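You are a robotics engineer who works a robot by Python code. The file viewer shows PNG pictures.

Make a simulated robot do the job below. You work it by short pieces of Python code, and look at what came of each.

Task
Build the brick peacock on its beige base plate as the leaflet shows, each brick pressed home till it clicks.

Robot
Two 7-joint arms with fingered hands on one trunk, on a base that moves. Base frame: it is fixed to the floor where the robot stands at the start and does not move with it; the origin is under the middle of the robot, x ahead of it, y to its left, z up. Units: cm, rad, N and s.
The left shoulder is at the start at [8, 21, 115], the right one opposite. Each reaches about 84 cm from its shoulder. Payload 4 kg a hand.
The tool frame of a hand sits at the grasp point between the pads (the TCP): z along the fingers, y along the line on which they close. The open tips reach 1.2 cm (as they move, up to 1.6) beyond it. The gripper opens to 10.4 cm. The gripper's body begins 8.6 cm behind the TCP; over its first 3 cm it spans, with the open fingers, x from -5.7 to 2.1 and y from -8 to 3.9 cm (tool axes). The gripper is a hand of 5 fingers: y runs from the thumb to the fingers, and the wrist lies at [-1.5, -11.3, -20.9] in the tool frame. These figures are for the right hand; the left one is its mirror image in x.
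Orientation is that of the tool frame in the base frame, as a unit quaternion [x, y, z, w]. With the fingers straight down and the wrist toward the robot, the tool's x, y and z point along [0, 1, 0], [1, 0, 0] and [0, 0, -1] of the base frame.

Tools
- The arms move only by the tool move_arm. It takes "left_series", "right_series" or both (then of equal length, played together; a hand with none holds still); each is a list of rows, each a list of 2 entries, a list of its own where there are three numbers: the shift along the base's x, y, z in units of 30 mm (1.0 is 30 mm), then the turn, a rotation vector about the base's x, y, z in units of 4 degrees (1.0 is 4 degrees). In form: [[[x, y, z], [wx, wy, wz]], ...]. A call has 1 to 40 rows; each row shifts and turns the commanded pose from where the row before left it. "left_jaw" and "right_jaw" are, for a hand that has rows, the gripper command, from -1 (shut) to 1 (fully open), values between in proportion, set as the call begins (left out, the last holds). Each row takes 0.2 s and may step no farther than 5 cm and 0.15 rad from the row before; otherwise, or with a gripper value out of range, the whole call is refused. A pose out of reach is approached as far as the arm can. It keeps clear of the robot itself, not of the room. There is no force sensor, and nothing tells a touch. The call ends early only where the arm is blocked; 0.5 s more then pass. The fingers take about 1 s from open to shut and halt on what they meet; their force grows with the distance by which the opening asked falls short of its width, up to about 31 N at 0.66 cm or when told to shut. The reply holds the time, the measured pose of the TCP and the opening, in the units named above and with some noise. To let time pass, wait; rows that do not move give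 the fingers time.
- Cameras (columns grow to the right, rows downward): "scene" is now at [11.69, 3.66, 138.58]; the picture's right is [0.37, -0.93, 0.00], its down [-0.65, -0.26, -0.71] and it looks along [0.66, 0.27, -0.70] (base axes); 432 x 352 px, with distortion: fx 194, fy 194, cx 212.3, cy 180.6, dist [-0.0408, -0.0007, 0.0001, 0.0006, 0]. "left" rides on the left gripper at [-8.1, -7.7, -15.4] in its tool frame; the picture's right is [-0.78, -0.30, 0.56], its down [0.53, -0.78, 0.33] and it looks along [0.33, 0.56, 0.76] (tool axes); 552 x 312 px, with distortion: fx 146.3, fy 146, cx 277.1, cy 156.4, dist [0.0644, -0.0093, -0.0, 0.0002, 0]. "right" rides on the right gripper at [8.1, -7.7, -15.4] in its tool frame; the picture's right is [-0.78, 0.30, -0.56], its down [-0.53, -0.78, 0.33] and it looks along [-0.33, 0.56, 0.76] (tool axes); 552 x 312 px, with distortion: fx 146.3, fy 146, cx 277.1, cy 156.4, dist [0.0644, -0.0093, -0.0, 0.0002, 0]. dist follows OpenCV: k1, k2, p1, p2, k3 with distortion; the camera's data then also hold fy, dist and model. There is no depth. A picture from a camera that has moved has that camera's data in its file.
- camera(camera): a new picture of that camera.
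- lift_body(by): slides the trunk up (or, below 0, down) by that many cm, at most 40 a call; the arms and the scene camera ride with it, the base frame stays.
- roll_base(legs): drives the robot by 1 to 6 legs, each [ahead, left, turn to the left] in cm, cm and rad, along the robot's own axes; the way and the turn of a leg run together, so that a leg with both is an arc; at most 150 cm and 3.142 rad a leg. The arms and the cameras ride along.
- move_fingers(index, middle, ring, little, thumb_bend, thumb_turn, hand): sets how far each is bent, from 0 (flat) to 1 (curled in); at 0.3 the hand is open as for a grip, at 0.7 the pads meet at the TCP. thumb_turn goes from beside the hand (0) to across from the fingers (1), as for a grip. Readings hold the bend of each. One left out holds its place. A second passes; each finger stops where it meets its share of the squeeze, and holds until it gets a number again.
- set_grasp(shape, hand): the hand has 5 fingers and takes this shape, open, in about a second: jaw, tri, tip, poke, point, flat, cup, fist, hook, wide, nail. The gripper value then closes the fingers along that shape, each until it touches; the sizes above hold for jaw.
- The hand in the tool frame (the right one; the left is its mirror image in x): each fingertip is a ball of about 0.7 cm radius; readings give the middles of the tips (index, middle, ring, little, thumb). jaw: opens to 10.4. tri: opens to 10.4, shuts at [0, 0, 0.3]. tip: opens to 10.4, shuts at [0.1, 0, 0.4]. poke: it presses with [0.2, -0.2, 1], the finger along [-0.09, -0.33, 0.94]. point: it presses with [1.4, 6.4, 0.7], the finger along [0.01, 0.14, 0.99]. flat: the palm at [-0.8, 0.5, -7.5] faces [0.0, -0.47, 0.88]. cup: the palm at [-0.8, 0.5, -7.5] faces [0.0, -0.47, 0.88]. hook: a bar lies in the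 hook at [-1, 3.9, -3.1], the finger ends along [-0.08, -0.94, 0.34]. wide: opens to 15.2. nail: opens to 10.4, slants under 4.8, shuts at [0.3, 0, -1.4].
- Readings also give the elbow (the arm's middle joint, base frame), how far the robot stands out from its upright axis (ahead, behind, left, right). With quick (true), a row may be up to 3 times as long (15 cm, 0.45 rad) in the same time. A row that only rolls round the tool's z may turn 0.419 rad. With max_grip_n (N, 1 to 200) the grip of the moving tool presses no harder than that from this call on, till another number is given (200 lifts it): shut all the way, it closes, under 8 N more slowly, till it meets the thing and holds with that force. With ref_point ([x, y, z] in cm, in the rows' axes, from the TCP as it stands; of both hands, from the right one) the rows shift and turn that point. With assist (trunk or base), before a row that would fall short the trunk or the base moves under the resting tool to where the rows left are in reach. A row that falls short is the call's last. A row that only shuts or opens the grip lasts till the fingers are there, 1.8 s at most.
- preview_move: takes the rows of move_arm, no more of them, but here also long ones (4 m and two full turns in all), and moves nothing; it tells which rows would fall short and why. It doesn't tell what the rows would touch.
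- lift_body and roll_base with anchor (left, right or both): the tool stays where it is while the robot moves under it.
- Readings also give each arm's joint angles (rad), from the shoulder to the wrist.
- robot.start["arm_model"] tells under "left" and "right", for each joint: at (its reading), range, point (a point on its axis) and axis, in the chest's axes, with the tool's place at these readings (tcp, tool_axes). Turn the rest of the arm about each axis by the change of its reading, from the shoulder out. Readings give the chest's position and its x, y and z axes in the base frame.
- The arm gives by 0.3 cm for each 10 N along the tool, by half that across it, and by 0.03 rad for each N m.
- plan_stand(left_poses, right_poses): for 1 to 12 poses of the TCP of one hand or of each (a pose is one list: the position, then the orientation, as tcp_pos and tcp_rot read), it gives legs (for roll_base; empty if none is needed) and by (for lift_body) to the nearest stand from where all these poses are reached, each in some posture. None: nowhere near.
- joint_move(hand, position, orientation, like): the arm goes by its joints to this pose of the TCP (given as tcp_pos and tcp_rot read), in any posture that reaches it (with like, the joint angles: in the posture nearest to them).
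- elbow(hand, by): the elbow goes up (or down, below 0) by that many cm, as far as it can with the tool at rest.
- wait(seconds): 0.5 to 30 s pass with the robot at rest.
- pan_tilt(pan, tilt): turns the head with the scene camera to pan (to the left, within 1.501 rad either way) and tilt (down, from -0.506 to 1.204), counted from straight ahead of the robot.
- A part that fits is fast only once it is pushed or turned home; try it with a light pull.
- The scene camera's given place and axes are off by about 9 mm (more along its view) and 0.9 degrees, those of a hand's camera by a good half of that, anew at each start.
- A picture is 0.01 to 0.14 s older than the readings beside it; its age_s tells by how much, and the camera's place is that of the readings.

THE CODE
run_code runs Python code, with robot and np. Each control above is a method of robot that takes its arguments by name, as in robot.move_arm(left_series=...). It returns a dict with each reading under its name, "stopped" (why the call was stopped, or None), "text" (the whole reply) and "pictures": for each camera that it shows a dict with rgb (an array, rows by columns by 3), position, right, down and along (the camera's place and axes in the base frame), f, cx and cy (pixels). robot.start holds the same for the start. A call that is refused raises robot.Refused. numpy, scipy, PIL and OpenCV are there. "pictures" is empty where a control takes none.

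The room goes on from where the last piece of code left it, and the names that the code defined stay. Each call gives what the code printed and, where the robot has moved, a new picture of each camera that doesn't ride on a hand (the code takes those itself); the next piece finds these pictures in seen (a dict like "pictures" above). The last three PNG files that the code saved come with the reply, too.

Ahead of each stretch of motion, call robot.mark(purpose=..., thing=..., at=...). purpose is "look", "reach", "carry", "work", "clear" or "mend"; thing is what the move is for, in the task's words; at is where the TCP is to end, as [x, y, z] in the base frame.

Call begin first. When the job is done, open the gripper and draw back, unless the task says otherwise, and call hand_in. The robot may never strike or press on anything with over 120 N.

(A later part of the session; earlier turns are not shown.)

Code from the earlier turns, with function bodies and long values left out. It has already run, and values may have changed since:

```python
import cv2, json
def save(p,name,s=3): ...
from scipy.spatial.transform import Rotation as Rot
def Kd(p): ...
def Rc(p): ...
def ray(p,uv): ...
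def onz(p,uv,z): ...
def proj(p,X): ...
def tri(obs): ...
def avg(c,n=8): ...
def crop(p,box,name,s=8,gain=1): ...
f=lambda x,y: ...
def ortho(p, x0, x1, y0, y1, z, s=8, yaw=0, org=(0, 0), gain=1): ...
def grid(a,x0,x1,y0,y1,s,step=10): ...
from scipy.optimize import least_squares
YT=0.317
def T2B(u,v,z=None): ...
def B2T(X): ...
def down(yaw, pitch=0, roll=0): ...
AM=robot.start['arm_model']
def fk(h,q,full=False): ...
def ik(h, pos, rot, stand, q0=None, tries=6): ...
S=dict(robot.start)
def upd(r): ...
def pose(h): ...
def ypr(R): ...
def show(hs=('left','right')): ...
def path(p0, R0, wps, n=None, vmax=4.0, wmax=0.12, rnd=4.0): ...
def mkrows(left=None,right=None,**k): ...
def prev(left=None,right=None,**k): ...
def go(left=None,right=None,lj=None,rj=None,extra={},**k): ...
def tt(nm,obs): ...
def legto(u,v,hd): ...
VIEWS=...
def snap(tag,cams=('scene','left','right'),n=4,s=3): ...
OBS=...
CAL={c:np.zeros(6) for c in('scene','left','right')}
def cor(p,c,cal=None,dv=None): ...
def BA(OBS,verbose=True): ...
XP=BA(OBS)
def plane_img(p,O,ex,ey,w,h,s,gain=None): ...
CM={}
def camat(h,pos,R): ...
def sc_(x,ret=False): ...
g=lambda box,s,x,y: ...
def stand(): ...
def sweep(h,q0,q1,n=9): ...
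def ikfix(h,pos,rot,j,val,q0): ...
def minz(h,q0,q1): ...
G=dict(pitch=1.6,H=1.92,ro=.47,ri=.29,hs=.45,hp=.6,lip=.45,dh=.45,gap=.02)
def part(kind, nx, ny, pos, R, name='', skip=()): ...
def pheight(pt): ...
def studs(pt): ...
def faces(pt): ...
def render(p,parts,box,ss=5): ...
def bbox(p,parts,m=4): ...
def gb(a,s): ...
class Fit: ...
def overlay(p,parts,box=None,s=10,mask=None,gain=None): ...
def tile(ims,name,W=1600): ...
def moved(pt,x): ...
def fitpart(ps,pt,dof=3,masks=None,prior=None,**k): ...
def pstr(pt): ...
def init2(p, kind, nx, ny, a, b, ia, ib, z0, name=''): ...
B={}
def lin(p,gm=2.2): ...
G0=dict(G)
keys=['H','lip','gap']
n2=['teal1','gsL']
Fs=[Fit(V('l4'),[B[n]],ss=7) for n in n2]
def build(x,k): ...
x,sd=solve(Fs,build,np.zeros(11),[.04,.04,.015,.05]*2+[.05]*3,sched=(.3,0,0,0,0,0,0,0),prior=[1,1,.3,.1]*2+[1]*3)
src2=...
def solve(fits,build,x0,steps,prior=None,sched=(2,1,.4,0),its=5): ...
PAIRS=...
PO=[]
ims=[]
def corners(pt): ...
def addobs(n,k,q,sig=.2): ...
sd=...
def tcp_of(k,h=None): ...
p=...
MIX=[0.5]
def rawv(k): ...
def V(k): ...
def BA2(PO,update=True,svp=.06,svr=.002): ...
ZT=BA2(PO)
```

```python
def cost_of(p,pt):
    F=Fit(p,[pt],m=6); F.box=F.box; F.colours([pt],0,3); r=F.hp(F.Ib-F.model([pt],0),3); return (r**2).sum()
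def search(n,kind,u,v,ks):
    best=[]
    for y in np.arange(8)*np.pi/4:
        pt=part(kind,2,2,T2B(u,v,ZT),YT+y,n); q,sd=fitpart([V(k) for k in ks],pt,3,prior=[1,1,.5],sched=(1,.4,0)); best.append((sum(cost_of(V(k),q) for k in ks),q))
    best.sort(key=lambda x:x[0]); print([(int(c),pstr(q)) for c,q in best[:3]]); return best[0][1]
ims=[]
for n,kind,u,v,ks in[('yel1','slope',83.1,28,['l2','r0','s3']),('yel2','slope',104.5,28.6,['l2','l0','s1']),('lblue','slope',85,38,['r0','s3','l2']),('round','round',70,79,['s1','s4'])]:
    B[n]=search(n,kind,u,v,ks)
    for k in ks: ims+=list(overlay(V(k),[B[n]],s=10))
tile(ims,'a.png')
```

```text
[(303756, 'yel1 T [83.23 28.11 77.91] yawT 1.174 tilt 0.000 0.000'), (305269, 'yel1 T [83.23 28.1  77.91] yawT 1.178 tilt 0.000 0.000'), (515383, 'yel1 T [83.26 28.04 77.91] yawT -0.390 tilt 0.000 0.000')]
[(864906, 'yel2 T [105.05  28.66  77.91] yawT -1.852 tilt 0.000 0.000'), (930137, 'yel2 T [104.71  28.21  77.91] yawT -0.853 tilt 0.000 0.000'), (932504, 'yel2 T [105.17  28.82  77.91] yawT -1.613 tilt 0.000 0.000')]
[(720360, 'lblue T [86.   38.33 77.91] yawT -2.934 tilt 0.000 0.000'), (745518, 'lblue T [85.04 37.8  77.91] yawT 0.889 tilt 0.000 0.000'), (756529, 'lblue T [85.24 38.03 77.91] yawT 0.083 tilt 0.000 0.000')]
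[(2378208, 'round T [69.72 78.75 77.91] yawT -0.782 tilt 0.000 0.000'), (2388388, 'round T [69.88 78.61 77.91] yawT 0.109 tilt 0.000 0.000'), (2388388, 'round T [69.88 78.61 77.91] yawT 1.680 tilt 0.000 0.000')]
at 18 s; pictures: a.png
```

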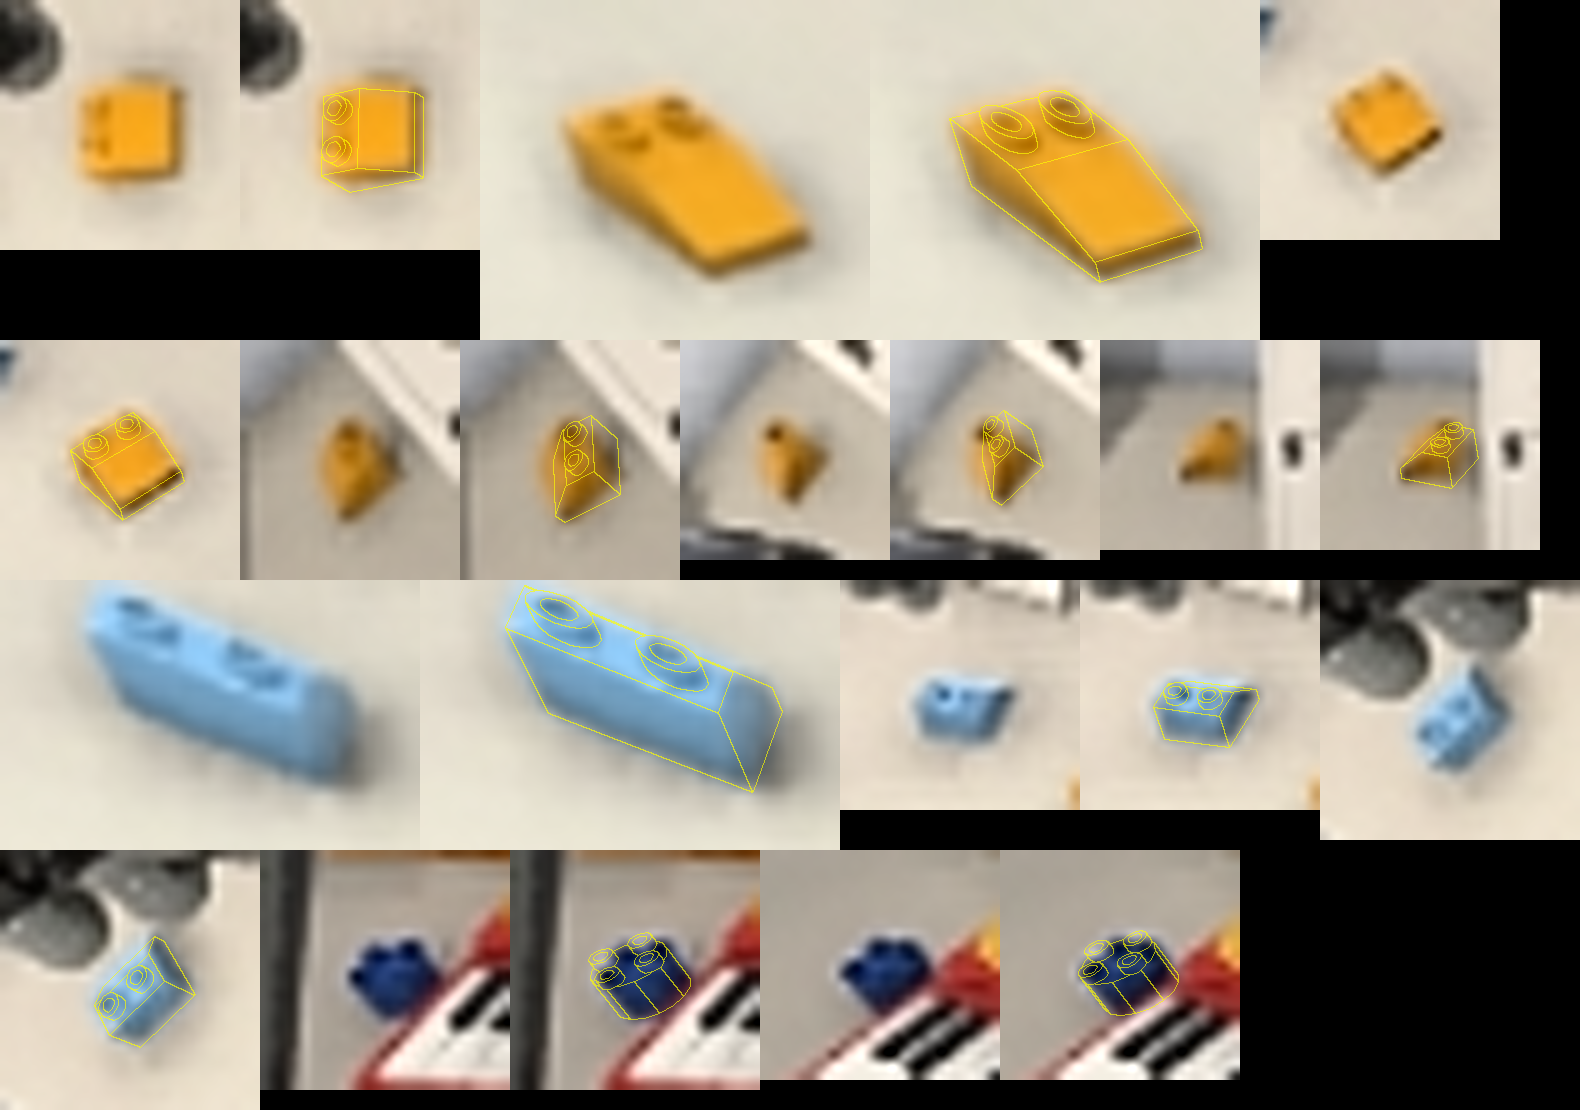

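```python
def ikscan(h,pos,R,st,n=14):
    sols=[]; rs=np.random.RandomState(1); rg=np.array(AM[h]['range'])
    for i in range(n):
        q0=rg.mean(1)+(rs.rand(7)-.5)*(rg[:,1]-rg[:,0])*.8; q0[1]=abs(q0[1])
        q,e=ik(h,pos,R,st,q0=q0,tries=1)
        if e<.1 and not any(np.abs(q-s).max()<.3 for s in sols): sols.append(q)
    return sols
for cz in(115,125):
    st=stand(); st[3]=cz; print('chest',cz)
    for yaw in(-1.5,-2.3,-3.0,2.5,1.7):
        print(yaw); 
        for q in ikscan('left',T2B(72.6,22.4,80.2),down(YT+yaw),st,8): print('    ',q)
Lpost=(T2B(72,27,89),down(YT-1.2))
prev(left=[(T2B(78,22,97),down(YT-.9,.2,.2)),Lpost])
```

```text
chest 115
-1.5
     [ 1.07  0.97 -0.97  1.    1.4  -1.78 -1.71]
     [ 1.16  1.19 -1.45  1.    1.83 -1.55 -1.72]
     [0.19 1.5  2.05 1.   1.64 1.72 0.44]
-2.3
     [ 0.85  1.33 -1.66  0.69  1.89 -1.83 -2.45]
     [ 0.17  1.45  2.    0.69  1.31  1.85 -0.  ]
-3.0
     [-0.02  1.35  1.72  0.73 -1.89 -1.85  2.55]
     [-0.01  1.42  1.9   0.73  1.08  1.79 -0.57]
     [ 0.71  1.4  -1.85  0.73  1.77 -1.9  -2.98]
2.5
     [-0.32  1.04  1.22  1.08 -1.57 -1.75  1.77]
     [-0.35  1.22  1.54  1.08 -1.88 -1.57  1.8 ]
     [-0.35  1.32  1.71  1.08  1.09  1.47 -1.31]
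1.7
     [-0.42  0.62  0.87  1.5  -1.08 -1.61  1.07]
     [-0.57  0.78  1.19  1.5  -1.28 -1.43  0.99]
     [ 0.16  0.47  0.02  1.5  -0.68 -1.86  1.28]
     [ 0.93  1.41 -1.91  1.5   0.97 -1.69  2.38]
     [-0.64  1.12  1.61  1.5   1.5   1.09 -2.19]
chest 125
-1.5
     [ 0.9   0.8  -0.66  0.75  1.06 -1.7  -1.97]
     [ 1.05  0.99 -1.35  0.75  1.64 -1.48 -1.92]
     [0.26 1.24 1.98 0.75 1.85 1.62 0.49]
     [ 0.59  0.74  0.14  0.75  0.44 -1.86 -2.14]
-2.3
     [ 0.63  1.03 -0.84  0.33  1.02 -1.85 -2.68]
     [ 0.68  1.12 -1.45  0.34  1.61 -1.76 -2.66]
     [0.32 1.18 1.79 0.33 1.6  1.77 0.14]
-3.0
     [ 0.13  1.13  1.54  0.4  -1.62 -1.77  2.74]
     [ 0.13  1.12  1.52  0.4   1.54  1.78 -0.4 ]
2.5
     [-0.05  0.73  0.59  0.84 -0.94 -1.82  2.06]
     [-0.26  0.99  1.43  0.84 -1.65 -1.53  1.98]
     [-0.26  1.09  1.66  0.84  1.26  1.42 -1.14]
1.7
     [-0.34  0.45  0.76  1.29 -0.93 -1.46  1.32]
     [-0.54  0.6   1.18  1.29 -1.15 -1.31  1.23]
     [ 0.62  0.43 -0.66  1.29 -0.39 -1.71  1.64]
     [ 0.94  1.02 -1.79  1.29  0.57 -1.65  2.26]
     [-0.62  0.85  1.58  1.29  1.67  1.06 -1.98]
every row is in reach
left fingertips at the last pose, as now bent (base frame): [[63.2, 43.5, 88.8], [64.6, 44.5, 88.7], [66.0, 45.5, 89.1], [66.9, 46.6, 91.0], [56.3, 52.9, 88.9]]
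at 18 s; pictures: scene
```

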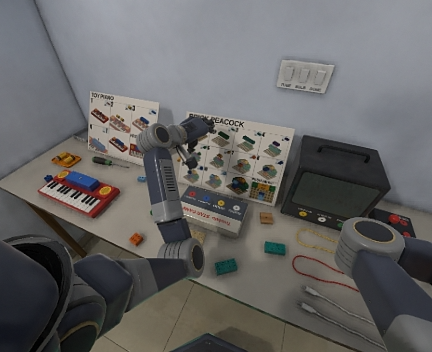

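```python
def yawof(pt): return pt['R'].as_euler('ZYX')[0]
Lpost=(T2B(70,29,89),down(YT-.8))
g=B['g26']; robot.mark(purpose='reach',thing='green 2x6 brick',at=list(g['pos']+[0,0,2.1]))
go(left=[(T2B(78,22,97),down(YT-.7,.2,.2)),Lpost],right=[(g['pos']+[0,0,4.6],down(yawof(g)))],rj=0.0); show(); print(S['right_fingertips'])
P=snap('6')
q,sd=fitpart([V('r6')],g,4,prior=[1,1,.1,.3],sched=(1,.4,0)); print(pstr(g),pstr(q),sd)
```

```text
left B [57.38 49.64 89.2 ] T [69.99 29.28 89.2 ] ypr [-0.487, 0.002, -0.004] w 10.37 q [ 1.    0.8  -0.19  1.34  0.89 -2.01 -1.23] elbT [45.22 21.64 92.82]
right B [ 87.66 -51.16  82.46] T [ 67.34 -75.94  82.46] ypr [-1.318, 0.006, -0.001] w 5.16 q [-0.04  1.12  1.49  1.44 -1.3  -0.96  0.32] elbT [ 62.13 -34.61 101.94]
t 20.1 base [30.74, -7.51, 0.324] chest [31.35, -7.35, 115.07] out [51.3, 27.0, 61.1, 65.9]
[[0.88, 3.28, 0.4], [-0.83, 3.3, 0.41], [-2.5, -0.72, -5.48], [-3.63, -0.78, -6.17], [-0.01, -3.38, 0.3]]
g26 T [ 67.21 -75.88  77.91] yawT -1.630 tilt 0.000 0.000 g26 T [ 67.3  -75.95  77.91] yawT -1.632 tilt 0.000 0.000 [0.01 0.02 0.   0.04]
at 20 s; pictures: scene, scene.png, left.png, right.png
```

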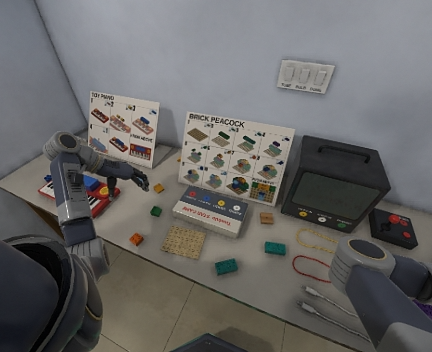

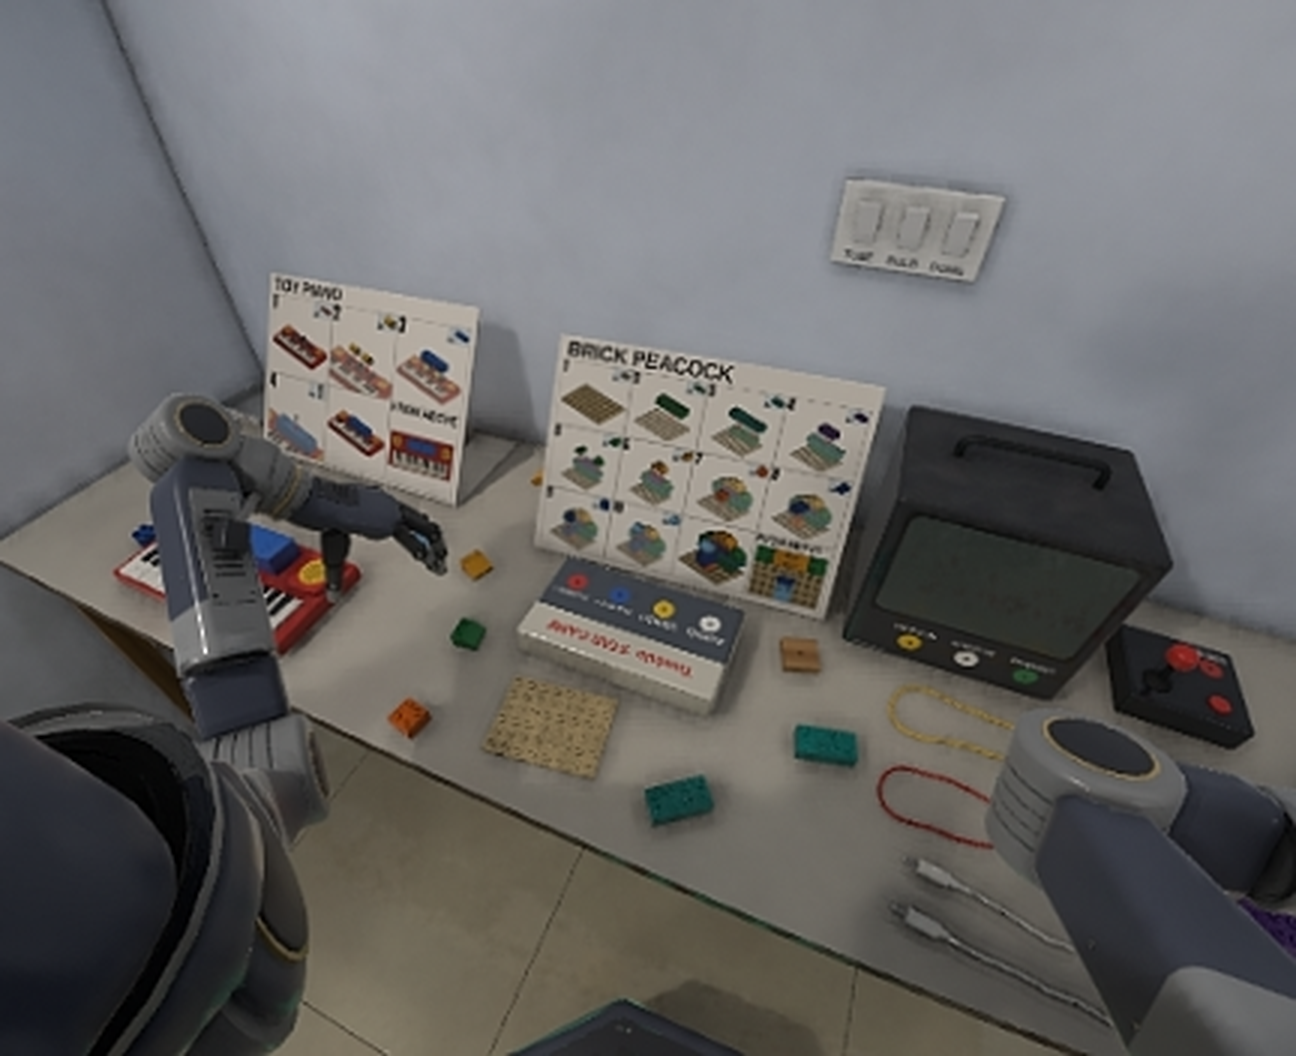

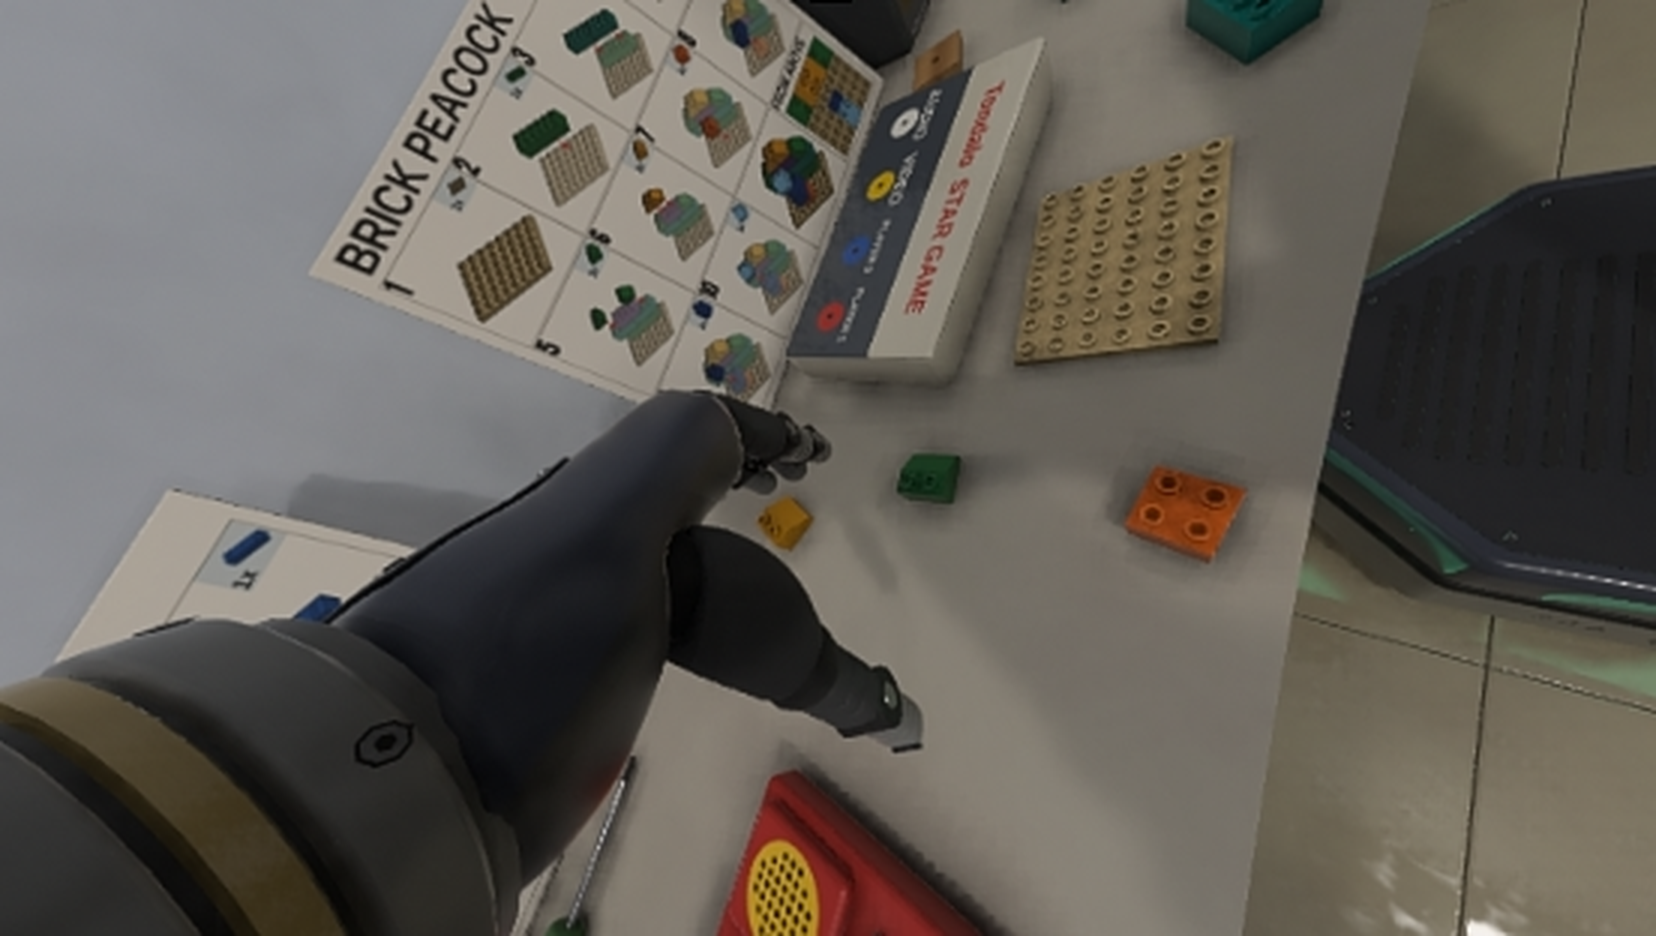

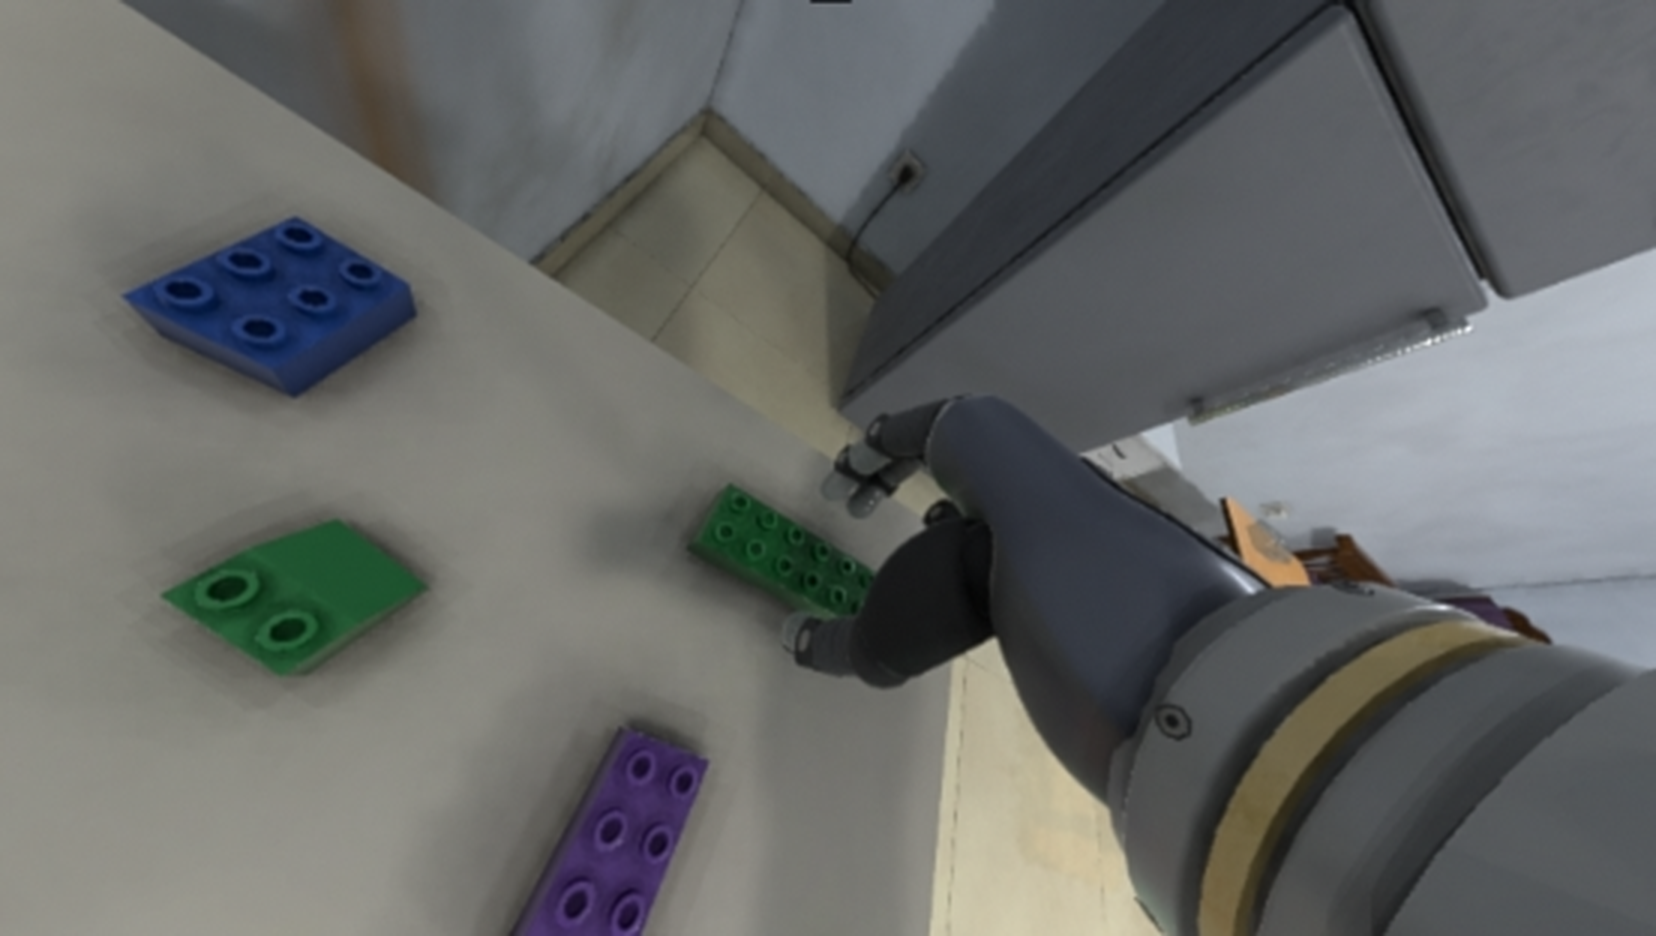

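```python
def tipov(k,box,s=16,h=None):
    c,p0=VIEWS[k]; h=h or c; p=V(k); tp,tR=tcp_of(k,h); x0,y0,x1,y1=box
    a=p['rgbf'][y0:y1,x0:x1]; a=np.clip(cv2.resize(a*230/np.percentile(a,97),None,fx=s,fy=s,interpolation=cv2.INTER_CUBIC),0,255).astype(np.uint8)
    for t in np.array(p0['S'][h+'_fingertips'])[[0,1,4]]:
        W=tp+tR.apply(t); d=W-p['position']; d/=np.linalg.norm(d); e1=np.cross(d,[0,0,1]);e1/=np.linalg.norm(e1);e2=np.cross(d,e1); th=np.linspace(0,6.283,40)[:,None]
        uv=(proj(p,W+.7*(np.cos(th)*e1+np.sin(th)*e2))-[x0,y0]+.5)*s-.5; cv2.polylines(a,[uv.round().astype(np.int32)],True,(255,255,0),1)
    return a
tile([tipov('r6',(250,130,310,230),8),tipov('r3',(245,125,315,250),8),tipov('l6',(240,125,315,255),8)],'a.png')
```

```text
at 20 s; pictures: none, as the robot has not moved
```

View /workdir/runs/start0/a.png

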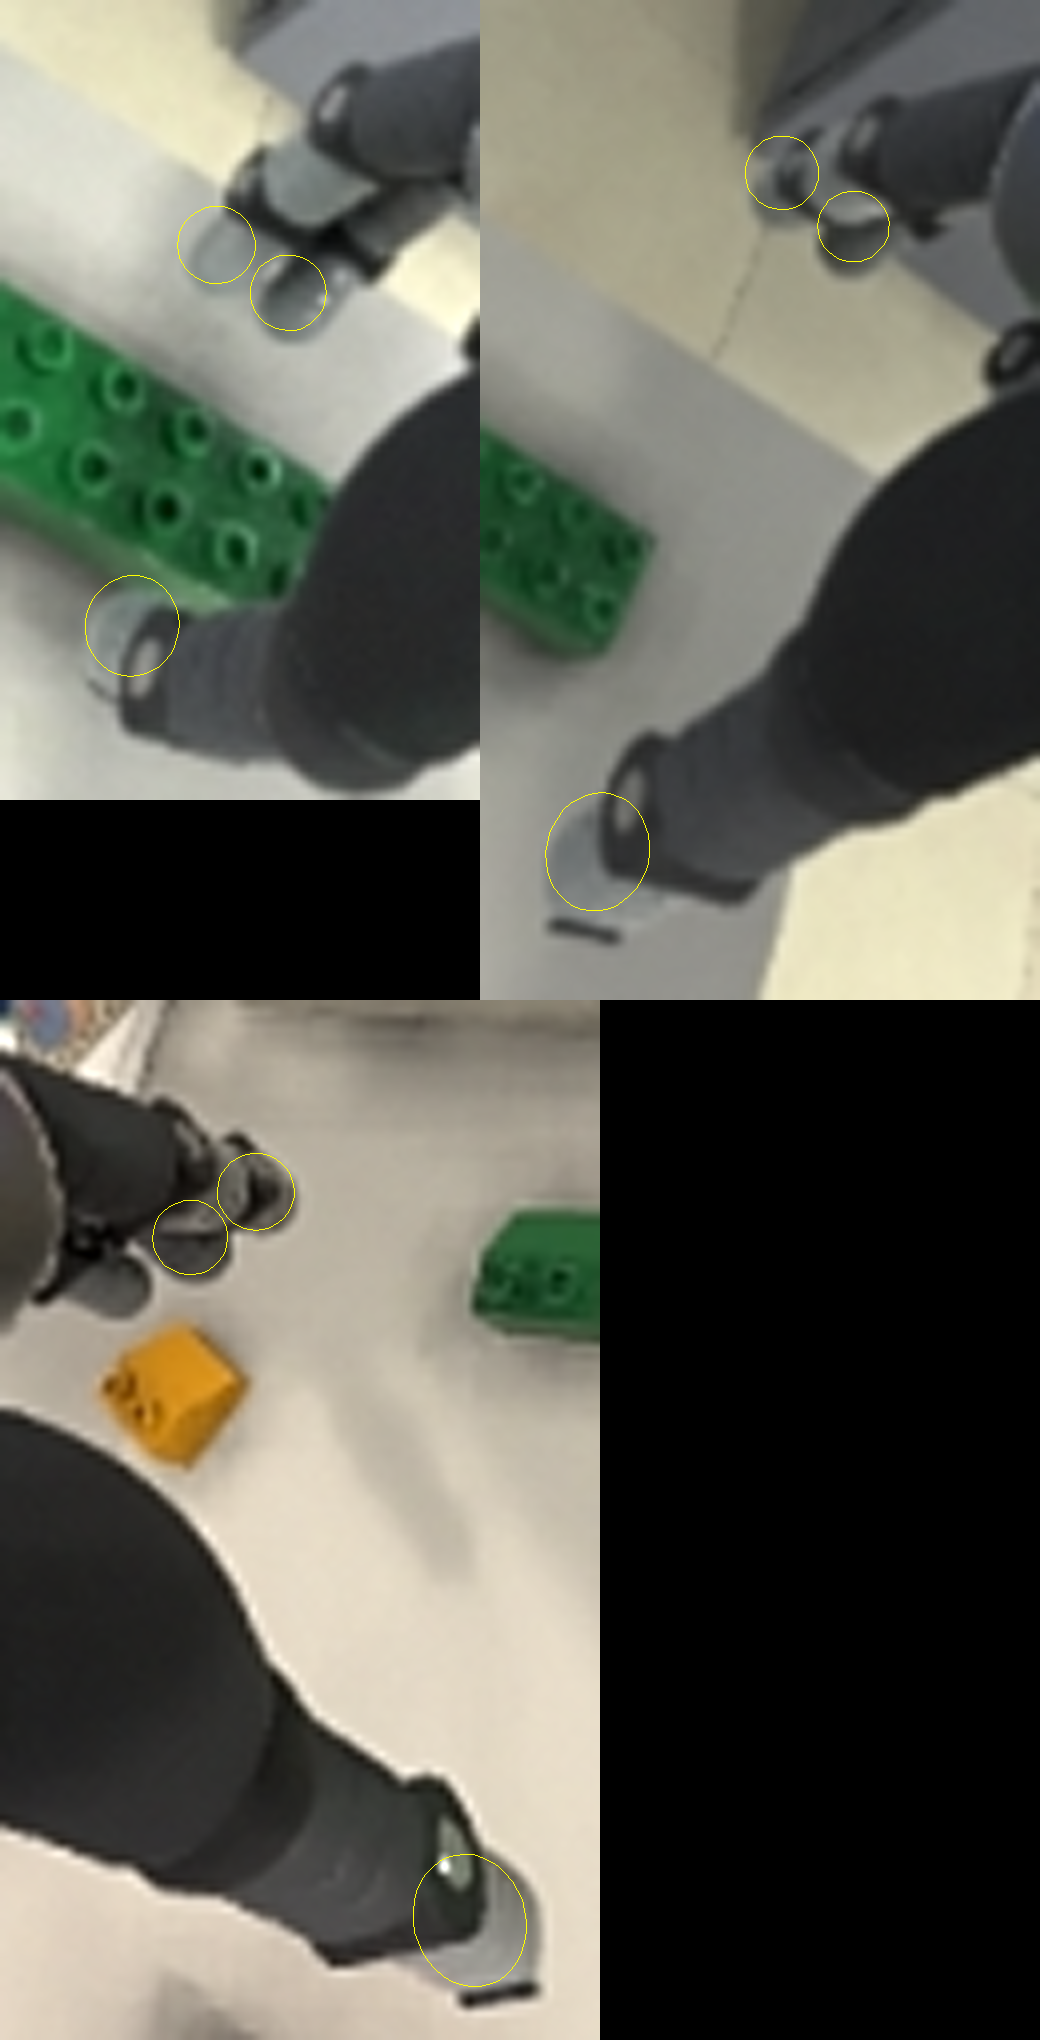

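```python
addobs('g26','r6',q,.25)
for n,k in[('blue','r6'),('gsR','r6'),('plate','l6'),('orange','l6'),('gsL','l6'),('yel1','l6'),('plate','s6')]:
    q_,sd=fitpart([V(k)],B[n],4,prior=[1,1,.1,.3],sched=(1,.4,0)); print(k,pstr(q_)); addobs(n,k,q_,.25)
g=q
def hold(h,jaw,n=1,**k):
    return upd(robot.move_arm(**{h+'_series':[[[0,0,0],[0,0,0]]]*n,h+'_jaw':jaw},**k))
go(right=[(np.r_[g['pos'][:2],ZT+1.7],down(yawof(g)))],vmax=1.2); show(('right',))
hold('right',-1); show(('right',)); print(S['right_fingertips'],S['right_bend'])
P=snap('7',('right',))
crop(V('r7'),(220,130,330,240),'a.png',9,1.5)
```

```text
r6 blue T [ 86.79 -76.58  77.88] yawT -0.056 tilt 0.000 0.000
r6 gsR T [ 81.01 -69.14  78.06] yawT 1.247 tilt 0.000 0.000
l6 plate T [65.61  7.09 77.79] yawT 0.124 tilt 0.000 0.000
l6 orange T [59.96 22.18 77.99] yawT 1.379 tilt 0.000 0.000
l6 gsL T [72.54 22.48 77.94] yawT 1.678 tilt 0.000 0.000
l6 yel1 T [83.35 28.15 77.74] yawT 1.190 tilt 0.000 0.000
s6 plate T [65.6   7.01 77.96] yawT 0.122 tilt 0.000 0.000
right B [ 87.39 -51.    79.47] T [ 67.14 -75.7   79.47] ypr [-1.318, -0.008, 0.001] w 5.16 q [-0.03  1.08  1.52  1.4  -1.28 -0.92  0.35] elbT [ 61.66 -34.5  100.9 ]
t 21.3 base [30.74, -7.51, 0.324] chest [31.35, -7.36, 115.08] out [51.3, 27.0, 61.1, 65.8]
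right B [ 87.45 -51.15  79.7 ] T [ 67.15 -75.86  79.7 ] ypr [-1.318, -0.004, 0.001] w 2.2 q [-0.03  1.08  1.52  1.4  -1.28 -0.92  0.35] elbT [ 61.52 -34.79 101.19]
t 23.2 base [30.74, -7.51, 0.324] chest [31.35, -7.35, 115.08] out [51.3, 27.0, 61.1, 64.8]
[[0.9, 2.06, 0.46], [-0.84, 2.01, 0.39], [-2.48, -0.62, -6.09], [-3.64, -0.69, -6.71], [0.04, -2.08, 0.21]] [0.6, 0.61, 0.99, 1.0, 0.59, 1.0]
at 23 s; pictures: scene, right.png, a.png
```

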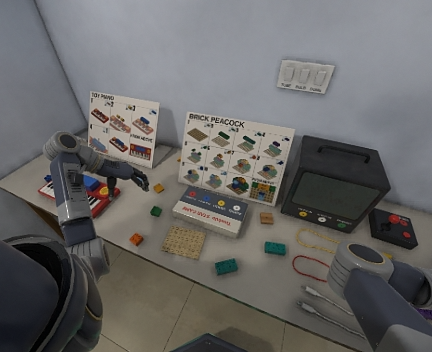

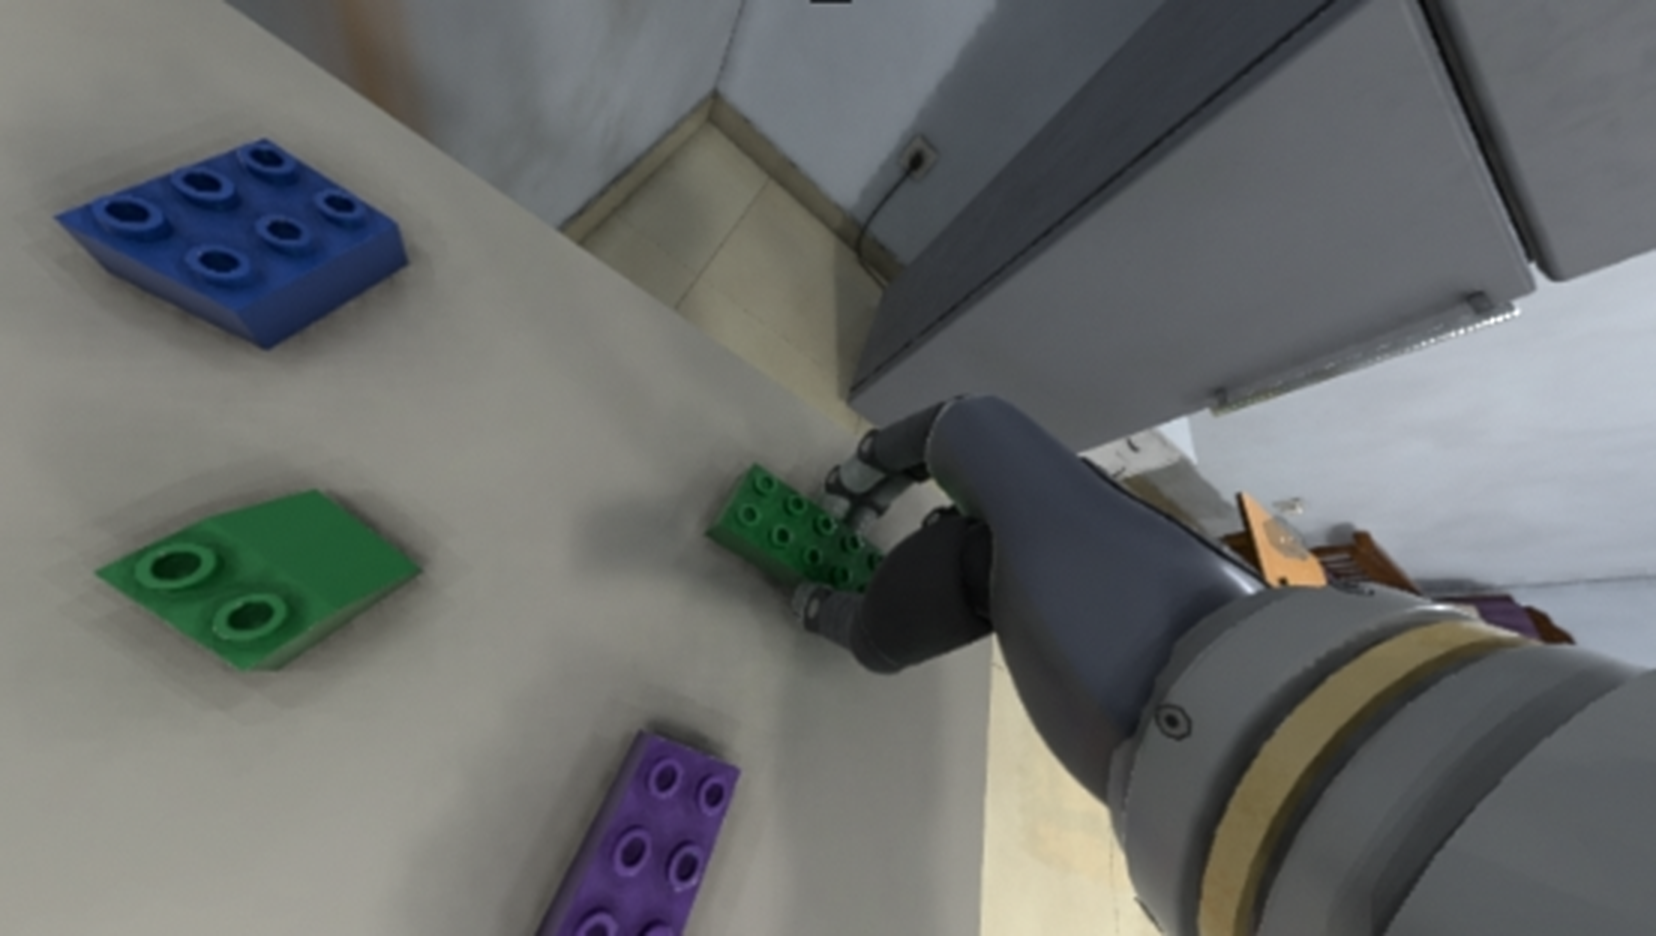

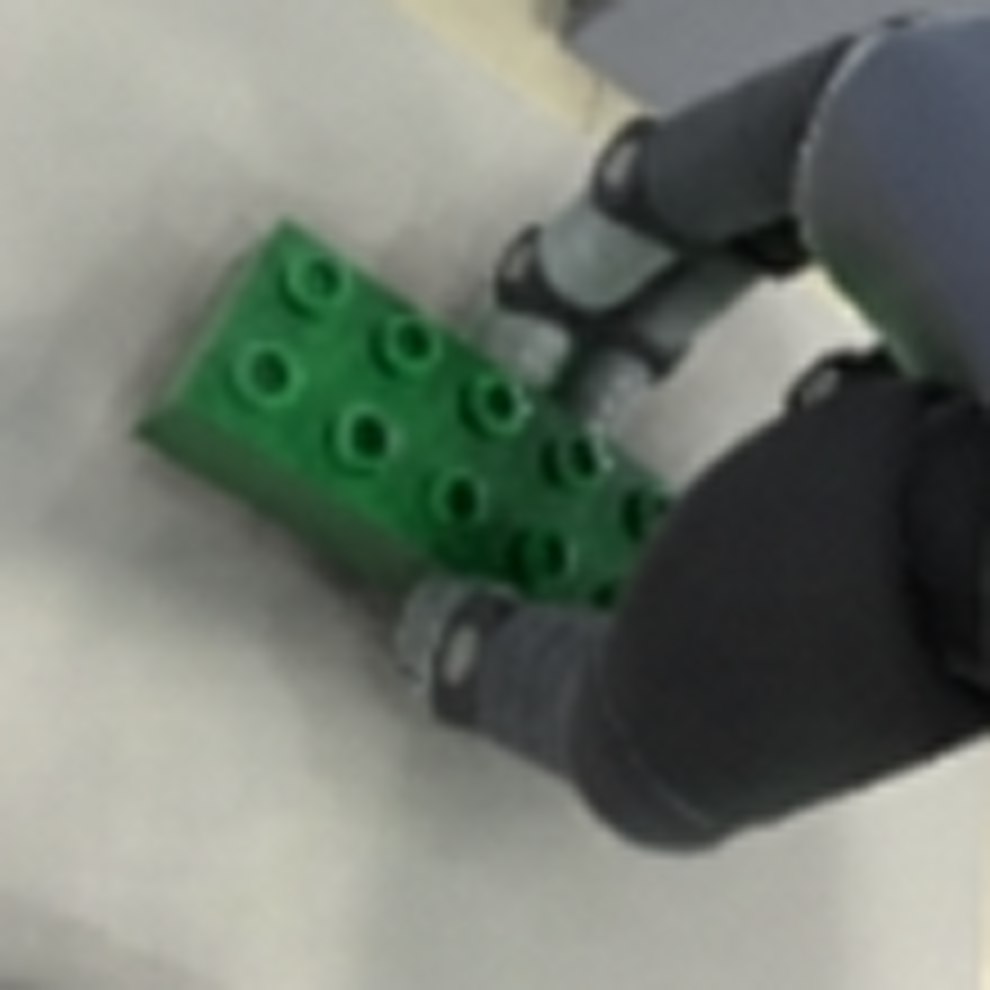

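```python
def handmask(h,dil=1,fingers=True):
    m=np.zeros((312,552),np.uint8)
    A=[(395,640),(420,580),(500,585),(610,605),(650,520),(790,400),(800,365),(885,345),(800,200),(830,30),(990,0),(2900,900),(2900,1700),(1500,1700),(990,740),(680,860),(580,770),(430,725)]
    Bf=[(485,320),(500,230),(600,150),(830,30),(990,0),(800,270),(690,360),(625,420),(560,385),(520,360)]
    for Q in([A,Bf] if fingers else [A]):
        Q=(np.array(Q)+.5)/9-.5+[220,130]
        if h=='left': Q[:,0]=2*277.1-Q[:,0]+.8
        cv2.fillPoly(m,[np.round(Q*16).astype(np.int32)],1,8,4)
    return cv2.dilate(m,cv2.getStructuringElement(cv2.MORPH_ELLIPSE,(2*dil+1,2*dil+1)))>0
HM={h:handmask(h) for h in('left','right')}
def intool(pt,k,h=None):
    tp,tR=tcp_of(k,h); return tR.inv().apply(pt['pos']-tp),tR.inv()*pt['R']
def incam(pt,p):
    R=Rot.from_matrix(Rc(p)); return R.inv().apply(pt['pos']-p['position']),R.inv()*pt['R']
def fromcam(pt,rel,p):
    R=Rot.from_matrix(Rc(p)); q=dict(pt); q['pos']=R.apply(rel[0])+p['position']; q['R']=R*rel[1]; return q
q,sd=fitpart([V('r7')],g,6,masks=[HM['right']],prior=[1,1,.1,.3,.1,.1],sched=(1,.4,0)); print(pstr(q),sd,intool(q,'r7')[0]); REL=incam(q,V('r7')); HELD=q
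for n in('blue','gsR'):
    q_,sd=fitpart([V('r7')],B[n],4,prior=[1,1,.1,.3],sched=(1,.4,0)); print(pstr(q_)); addobs(n,'r7',q_,.25)
tile([overlay(V('r7'),[q],mask=HM['right'])[1],tipov('r7',(250,140,310,220),10)],'a.png')
```

```text
g26 T [ 67.3  -75.58  77.93] yawT -1.672 tilt 0.030 0.013 [0.02 0.02 0.   0.03 0.01 0.01] [ 0.13 -0.29  1.77]
blue T [ 86.62 -76.62  77.83] yawT -0.057 tilt 0.000 0.000
gsR T [ 80.87 -69.17  77.93] yawT 1.248 tilt 0.000 0.000
at 23 s; pictures: a.png
```

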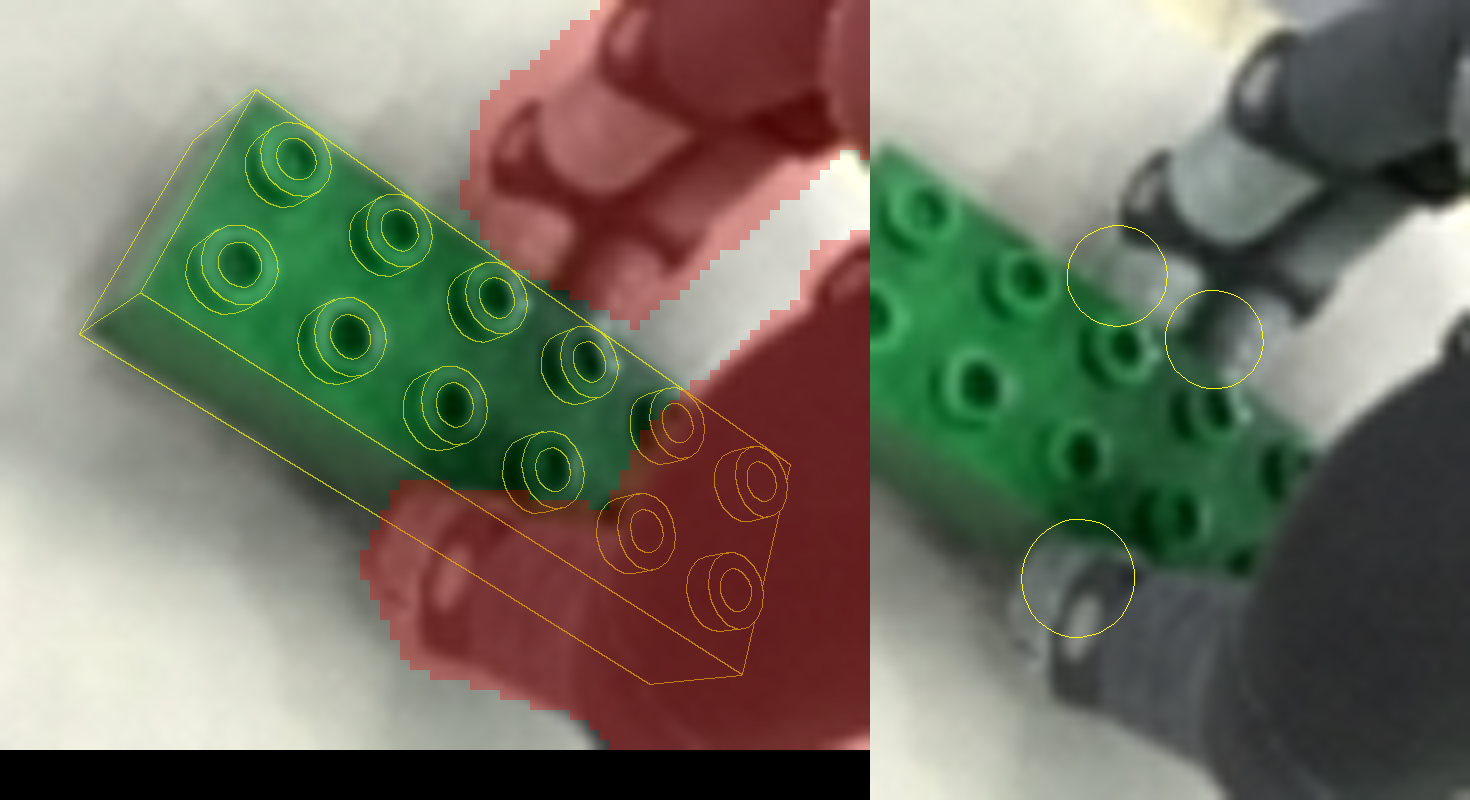

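```python
print(B2T(tri([(V('l4'),f(963,580)),(V('l6'),f(932,358)),(V('l2'),f(978,474))])[0]),B2T(tri([(V('l4'),f(1173,240)),(V('l6'),f(1045,37)),(V('l2'),f(1294,299))])[0]))
SLOT={'g26':(3.2,0,0,0),'tealL':(3.2,3.2,1,0),'tealR':(3.2,-3.2,1,0),'pur':(3.2,0,2,0),'gsLeft':(3.2,4.8,2,-np.pi/2),'gsRight':(3.2,-4.8,2,np.pi/2),
 'yelLeft':(3.2,1.6,3,-np.pi/2),'yelRight':(3.2,-1.6,3,np.pi/2),'orange':(-1.6,0,0,0),'blue':(-2.4,0,1,np.pi/2),'round':(-3.2,0,2,0),'lblue':(-3.2,0,3,0)}
PLACED=[]
def atslot(pl,pt,s,x=None):
    a=SLOT[s]; q=dict(pt); loc=np.array([a[0],a[1],G['hp']+G['H']*a[2]]); R=Rot.from_euler('z',a[3]+pt.get('flip',0))
    if x is not None: loc=loc+[x[0],x[1],x[3]]; R=Rot.from_rotvec([x[4],x[5],x[2]])*R
    q['pos']=pl['pos']+pl['R'].apply(loc); q['R']=pl['R']*R; return q
def asm(pl,extra=[],p=None):
    ps=[atslot(pl,pt,s) for pt,s in PLACED]; lay=[SLOT[s][2] for _,s in PLACED]+[l for _,l in extra]; ps+=[e for e,_ in extra]
    d=[0 if p is None else np.linalg.norm((q['pos']-p['position'])[:2]) for q in ps]
    o=sorted(range(len(ps)),key=lambda i:(lay[i],-d[i])); return [pl]+[ps[i] for i in o]
def tcp_for(target,relt):
    R=target['R']*relt[1].inv(); return target['pos']-R.apply(relt[0]),R
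def caps(h,S_):
    ft=np.array(S_[h+'_fingertips']); m=np.array([1 if h=='right' else -1,1,1]); C=[]
    def chain(P_,r): 
        for i in range(len(P_)-1):
            for t in np.linspace(0,1,6): C.append(np.r_[np.array(P_[i])*(1-t)+np.array(P_[i+1])*t,r[i]*(1-t)+r[i+1]*t])
    t=ft[4]; chain([t+[0,-.25,0],t*[0,.6,0]+[0,-2.6,-2.3],[0,-4.8,-5.5],m*[-.5,-4.5,-10]],[.95,1.2,1.7,2.6])
    for i in range(4):
        t=ft[i]
        if t[2]>-3: chain([t,[t[0],t[1]*.7+2,-1.2],[t[0],t[1]*.45+3.4,-3.6],[t[0],2.6,-8]],[.85,.95,1.05,1.2])
        else: chain([t,[t[0],1.2,-4.3],[t[0],3,-4.8],[t[0],2.4,-8.5]],[.85,.95,1.05,1.2])
    chain([m*[-1.6,-.5,-10.5],m*[-1.5,-6,-15],m*[-1.5,-11.3,-20.9]],[3.8,4,5.5]); chain([m*[8.1,-7.9,-16],m*[0,-9,-18]],[2.3,1.2])
    C=np.array(C); C[:,:3]=np.array(S_[h+'_tcp_pos'])+Rot.from_quat(S_[h+'_tcp_rot']).apply(C[:,:3]); return C
def capmask(p,h,S_,front=None):
    m=np.zeros(p['rgb'].shape[:2],np.uint8); th=np.linspace(0,6.283,14)[:,None]
    for c in caps(h,S_):
        d=c[:3]-p['position']; L=np.linalg.norm(d); d/=L
        if d@p['along']<.35 or L<c[3]*2: continue
        e1=np.cross(d,[0,0,1]);e1/=np.linalg.norm(e1);e2=np.cross(d,e1); uv=proj(p,c[:3]+c[3]*(np.cos(th)*e1+np.sin(th)*e2)); cv2.fillPoly(m,[np.clip(uv,-2000,2000).round().astype(np.int32)],1)
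    return m>0
def vmask(k):
    c,p0=VIEWS[k]; p=V(k); m=np.zeros(p['rgb'].shape[:2],bool)
    for h in('left','right'):
        if h!=c: m|=capmask(p,h,p0['S'])
        elif p0['S'][h+'_gripper_width']<3.6: m|=HM[h]
        else: m|=handmask(h,2,False)|capmask(p,h,p0['S'])
    return m
def relpose(pl,pt,s):
    t=atslot(pl,pt,s); d=pl['R'].inv().apply(pt['pos']-t['pos']); w=pl['R'].inv().apply((pt['R']*t['R'].inv()).as_rotvec()); return np.array([d[0],d[1],w[2],d[2],w[0],w[1]])
def fitasm(ks,pt=None,s=None,x0=None,prior=(.5,.5,.1,.25,.05,.05),sched=(1,.4,0),out='a.png',pprior=(.4,.4,.03,.15)):
    ps=[V(k) for k in ks]; pl=B['plate']; n=len(ks); ms=[vmask(k) for k in ks]
    def build(x,k):
        P_=moved(pl,x[4*k:4*k+4]); return asm(P_,[(atslot(P_,pt,s,x[4*n:]),SLOT[s][2]+.5)] if pt else [],ps[k])
    X0=np.r_[np.zeros(4*n),x0 if pt else []]; fits=[Fit(ps[k],build(X0,k),mask=ms[k],ss=4) for k in range(n)]
    x,sd=solve(fits,build,X0,[.04,.04,.008,.05]*n+([.04,.04,.015,.05,.02,.02] if pt else []),prior=list(pprior)*n+(list(prior) if pt else []),sched=sched,its=4)
    pls=[moved(pl,x[4*k:4*k+4]) for k in range(n)]
    for k in range(n): print(ks[k],pstr(pls[k]))
    if pt: print('rel: x,y,z',x[4*n:][[0,1,3]],'yaw,rx,ry',np.round(x[4*n:][[2,4,5]],3).tolist(),'sd',np.round(sd[4*n:][[0,1,3,2,4,5]],3).tolist())
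    if out:
        ims=[]
        for k in range(n):
            bx=bbox(ps[k],fits[k].parts,5); ims+=list(overlay(ps[k],fits[k].parts,bx,s=max(3,int(min(790/(bx[2]-bx[0]),700/(bx[3]-bx[1])))),mask=ms[k]))
        tile(ims,out)
    return x[4*n:],pls
RT=intool(HELD,'r7'); RT=(RT[0],Rot.from_euler('z',0)*RT[1])
tg=atslot(B['plate'],HELD,'g26',[0,0,0,1.5,0,0]); 
hy=yawof(tg)-(yawof(HELD)-ypr(pose('right')[1])[0]); Rh=down(hy); ph=tg['pos']-Rh.apply(RT[0]); print(B2T(ph),hy-YT)
robot.mark(purpose='carry',thing='green 2x6 brick',at=list(ph-[0,0,1.5]))
p0,R0=pose('right')
wps=[(p0+[0,0,7],R0),(T2B(64,-35,90),down(YT-.6)),(ph+T2B(-1,-3,6),Rh),(ph,Rh)]
r=prev(right=wps)
if 'every row' in r['text']:
    go(right=wps); show(); P=snap('8')
```

```text
[73.6  15.37 81.58] [73.08 -8.96 81.8 ]
[69.08  7.34 81.82] 0.15997412967620755
every row is in reach
right fingertips at the last pose, as now bent (base frame): [[64.7, 30.3, 81.3], [65.4, 28.8, 81.3], [63.9, 26.1, 87.8], [64.4, 25.1, 88.4], [61.5, 27.6, 81.4]]
left B [57.41 49.74 89.3 ] T [70.05 29.37 89.3 ] ypr [-0.482, 0.003, -0.002] w 10.37 q [ 1.    0.8  -0.19  1.34  0.89 -2.01 -1.22] elbT [45.75 21.54 92.68]
right B [63.42 28.55 81.83] T [69.16  7.36 81.83] ypr [0.48, -0.002, -0.004] w 2.21 q [-1.47  0.9   0.82  1.1  -0.99 -1.23  0.61] elbT [ 36.08 -14.84  95.21]
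t 29.4 base [30.74, -7.51, 0.326] chest [31.05, -7.31, 115.12] out [51.3, 27.0, 61.1, 28.7]
at 29 s; pictures: scene, scene.png, left.png, right.png
```

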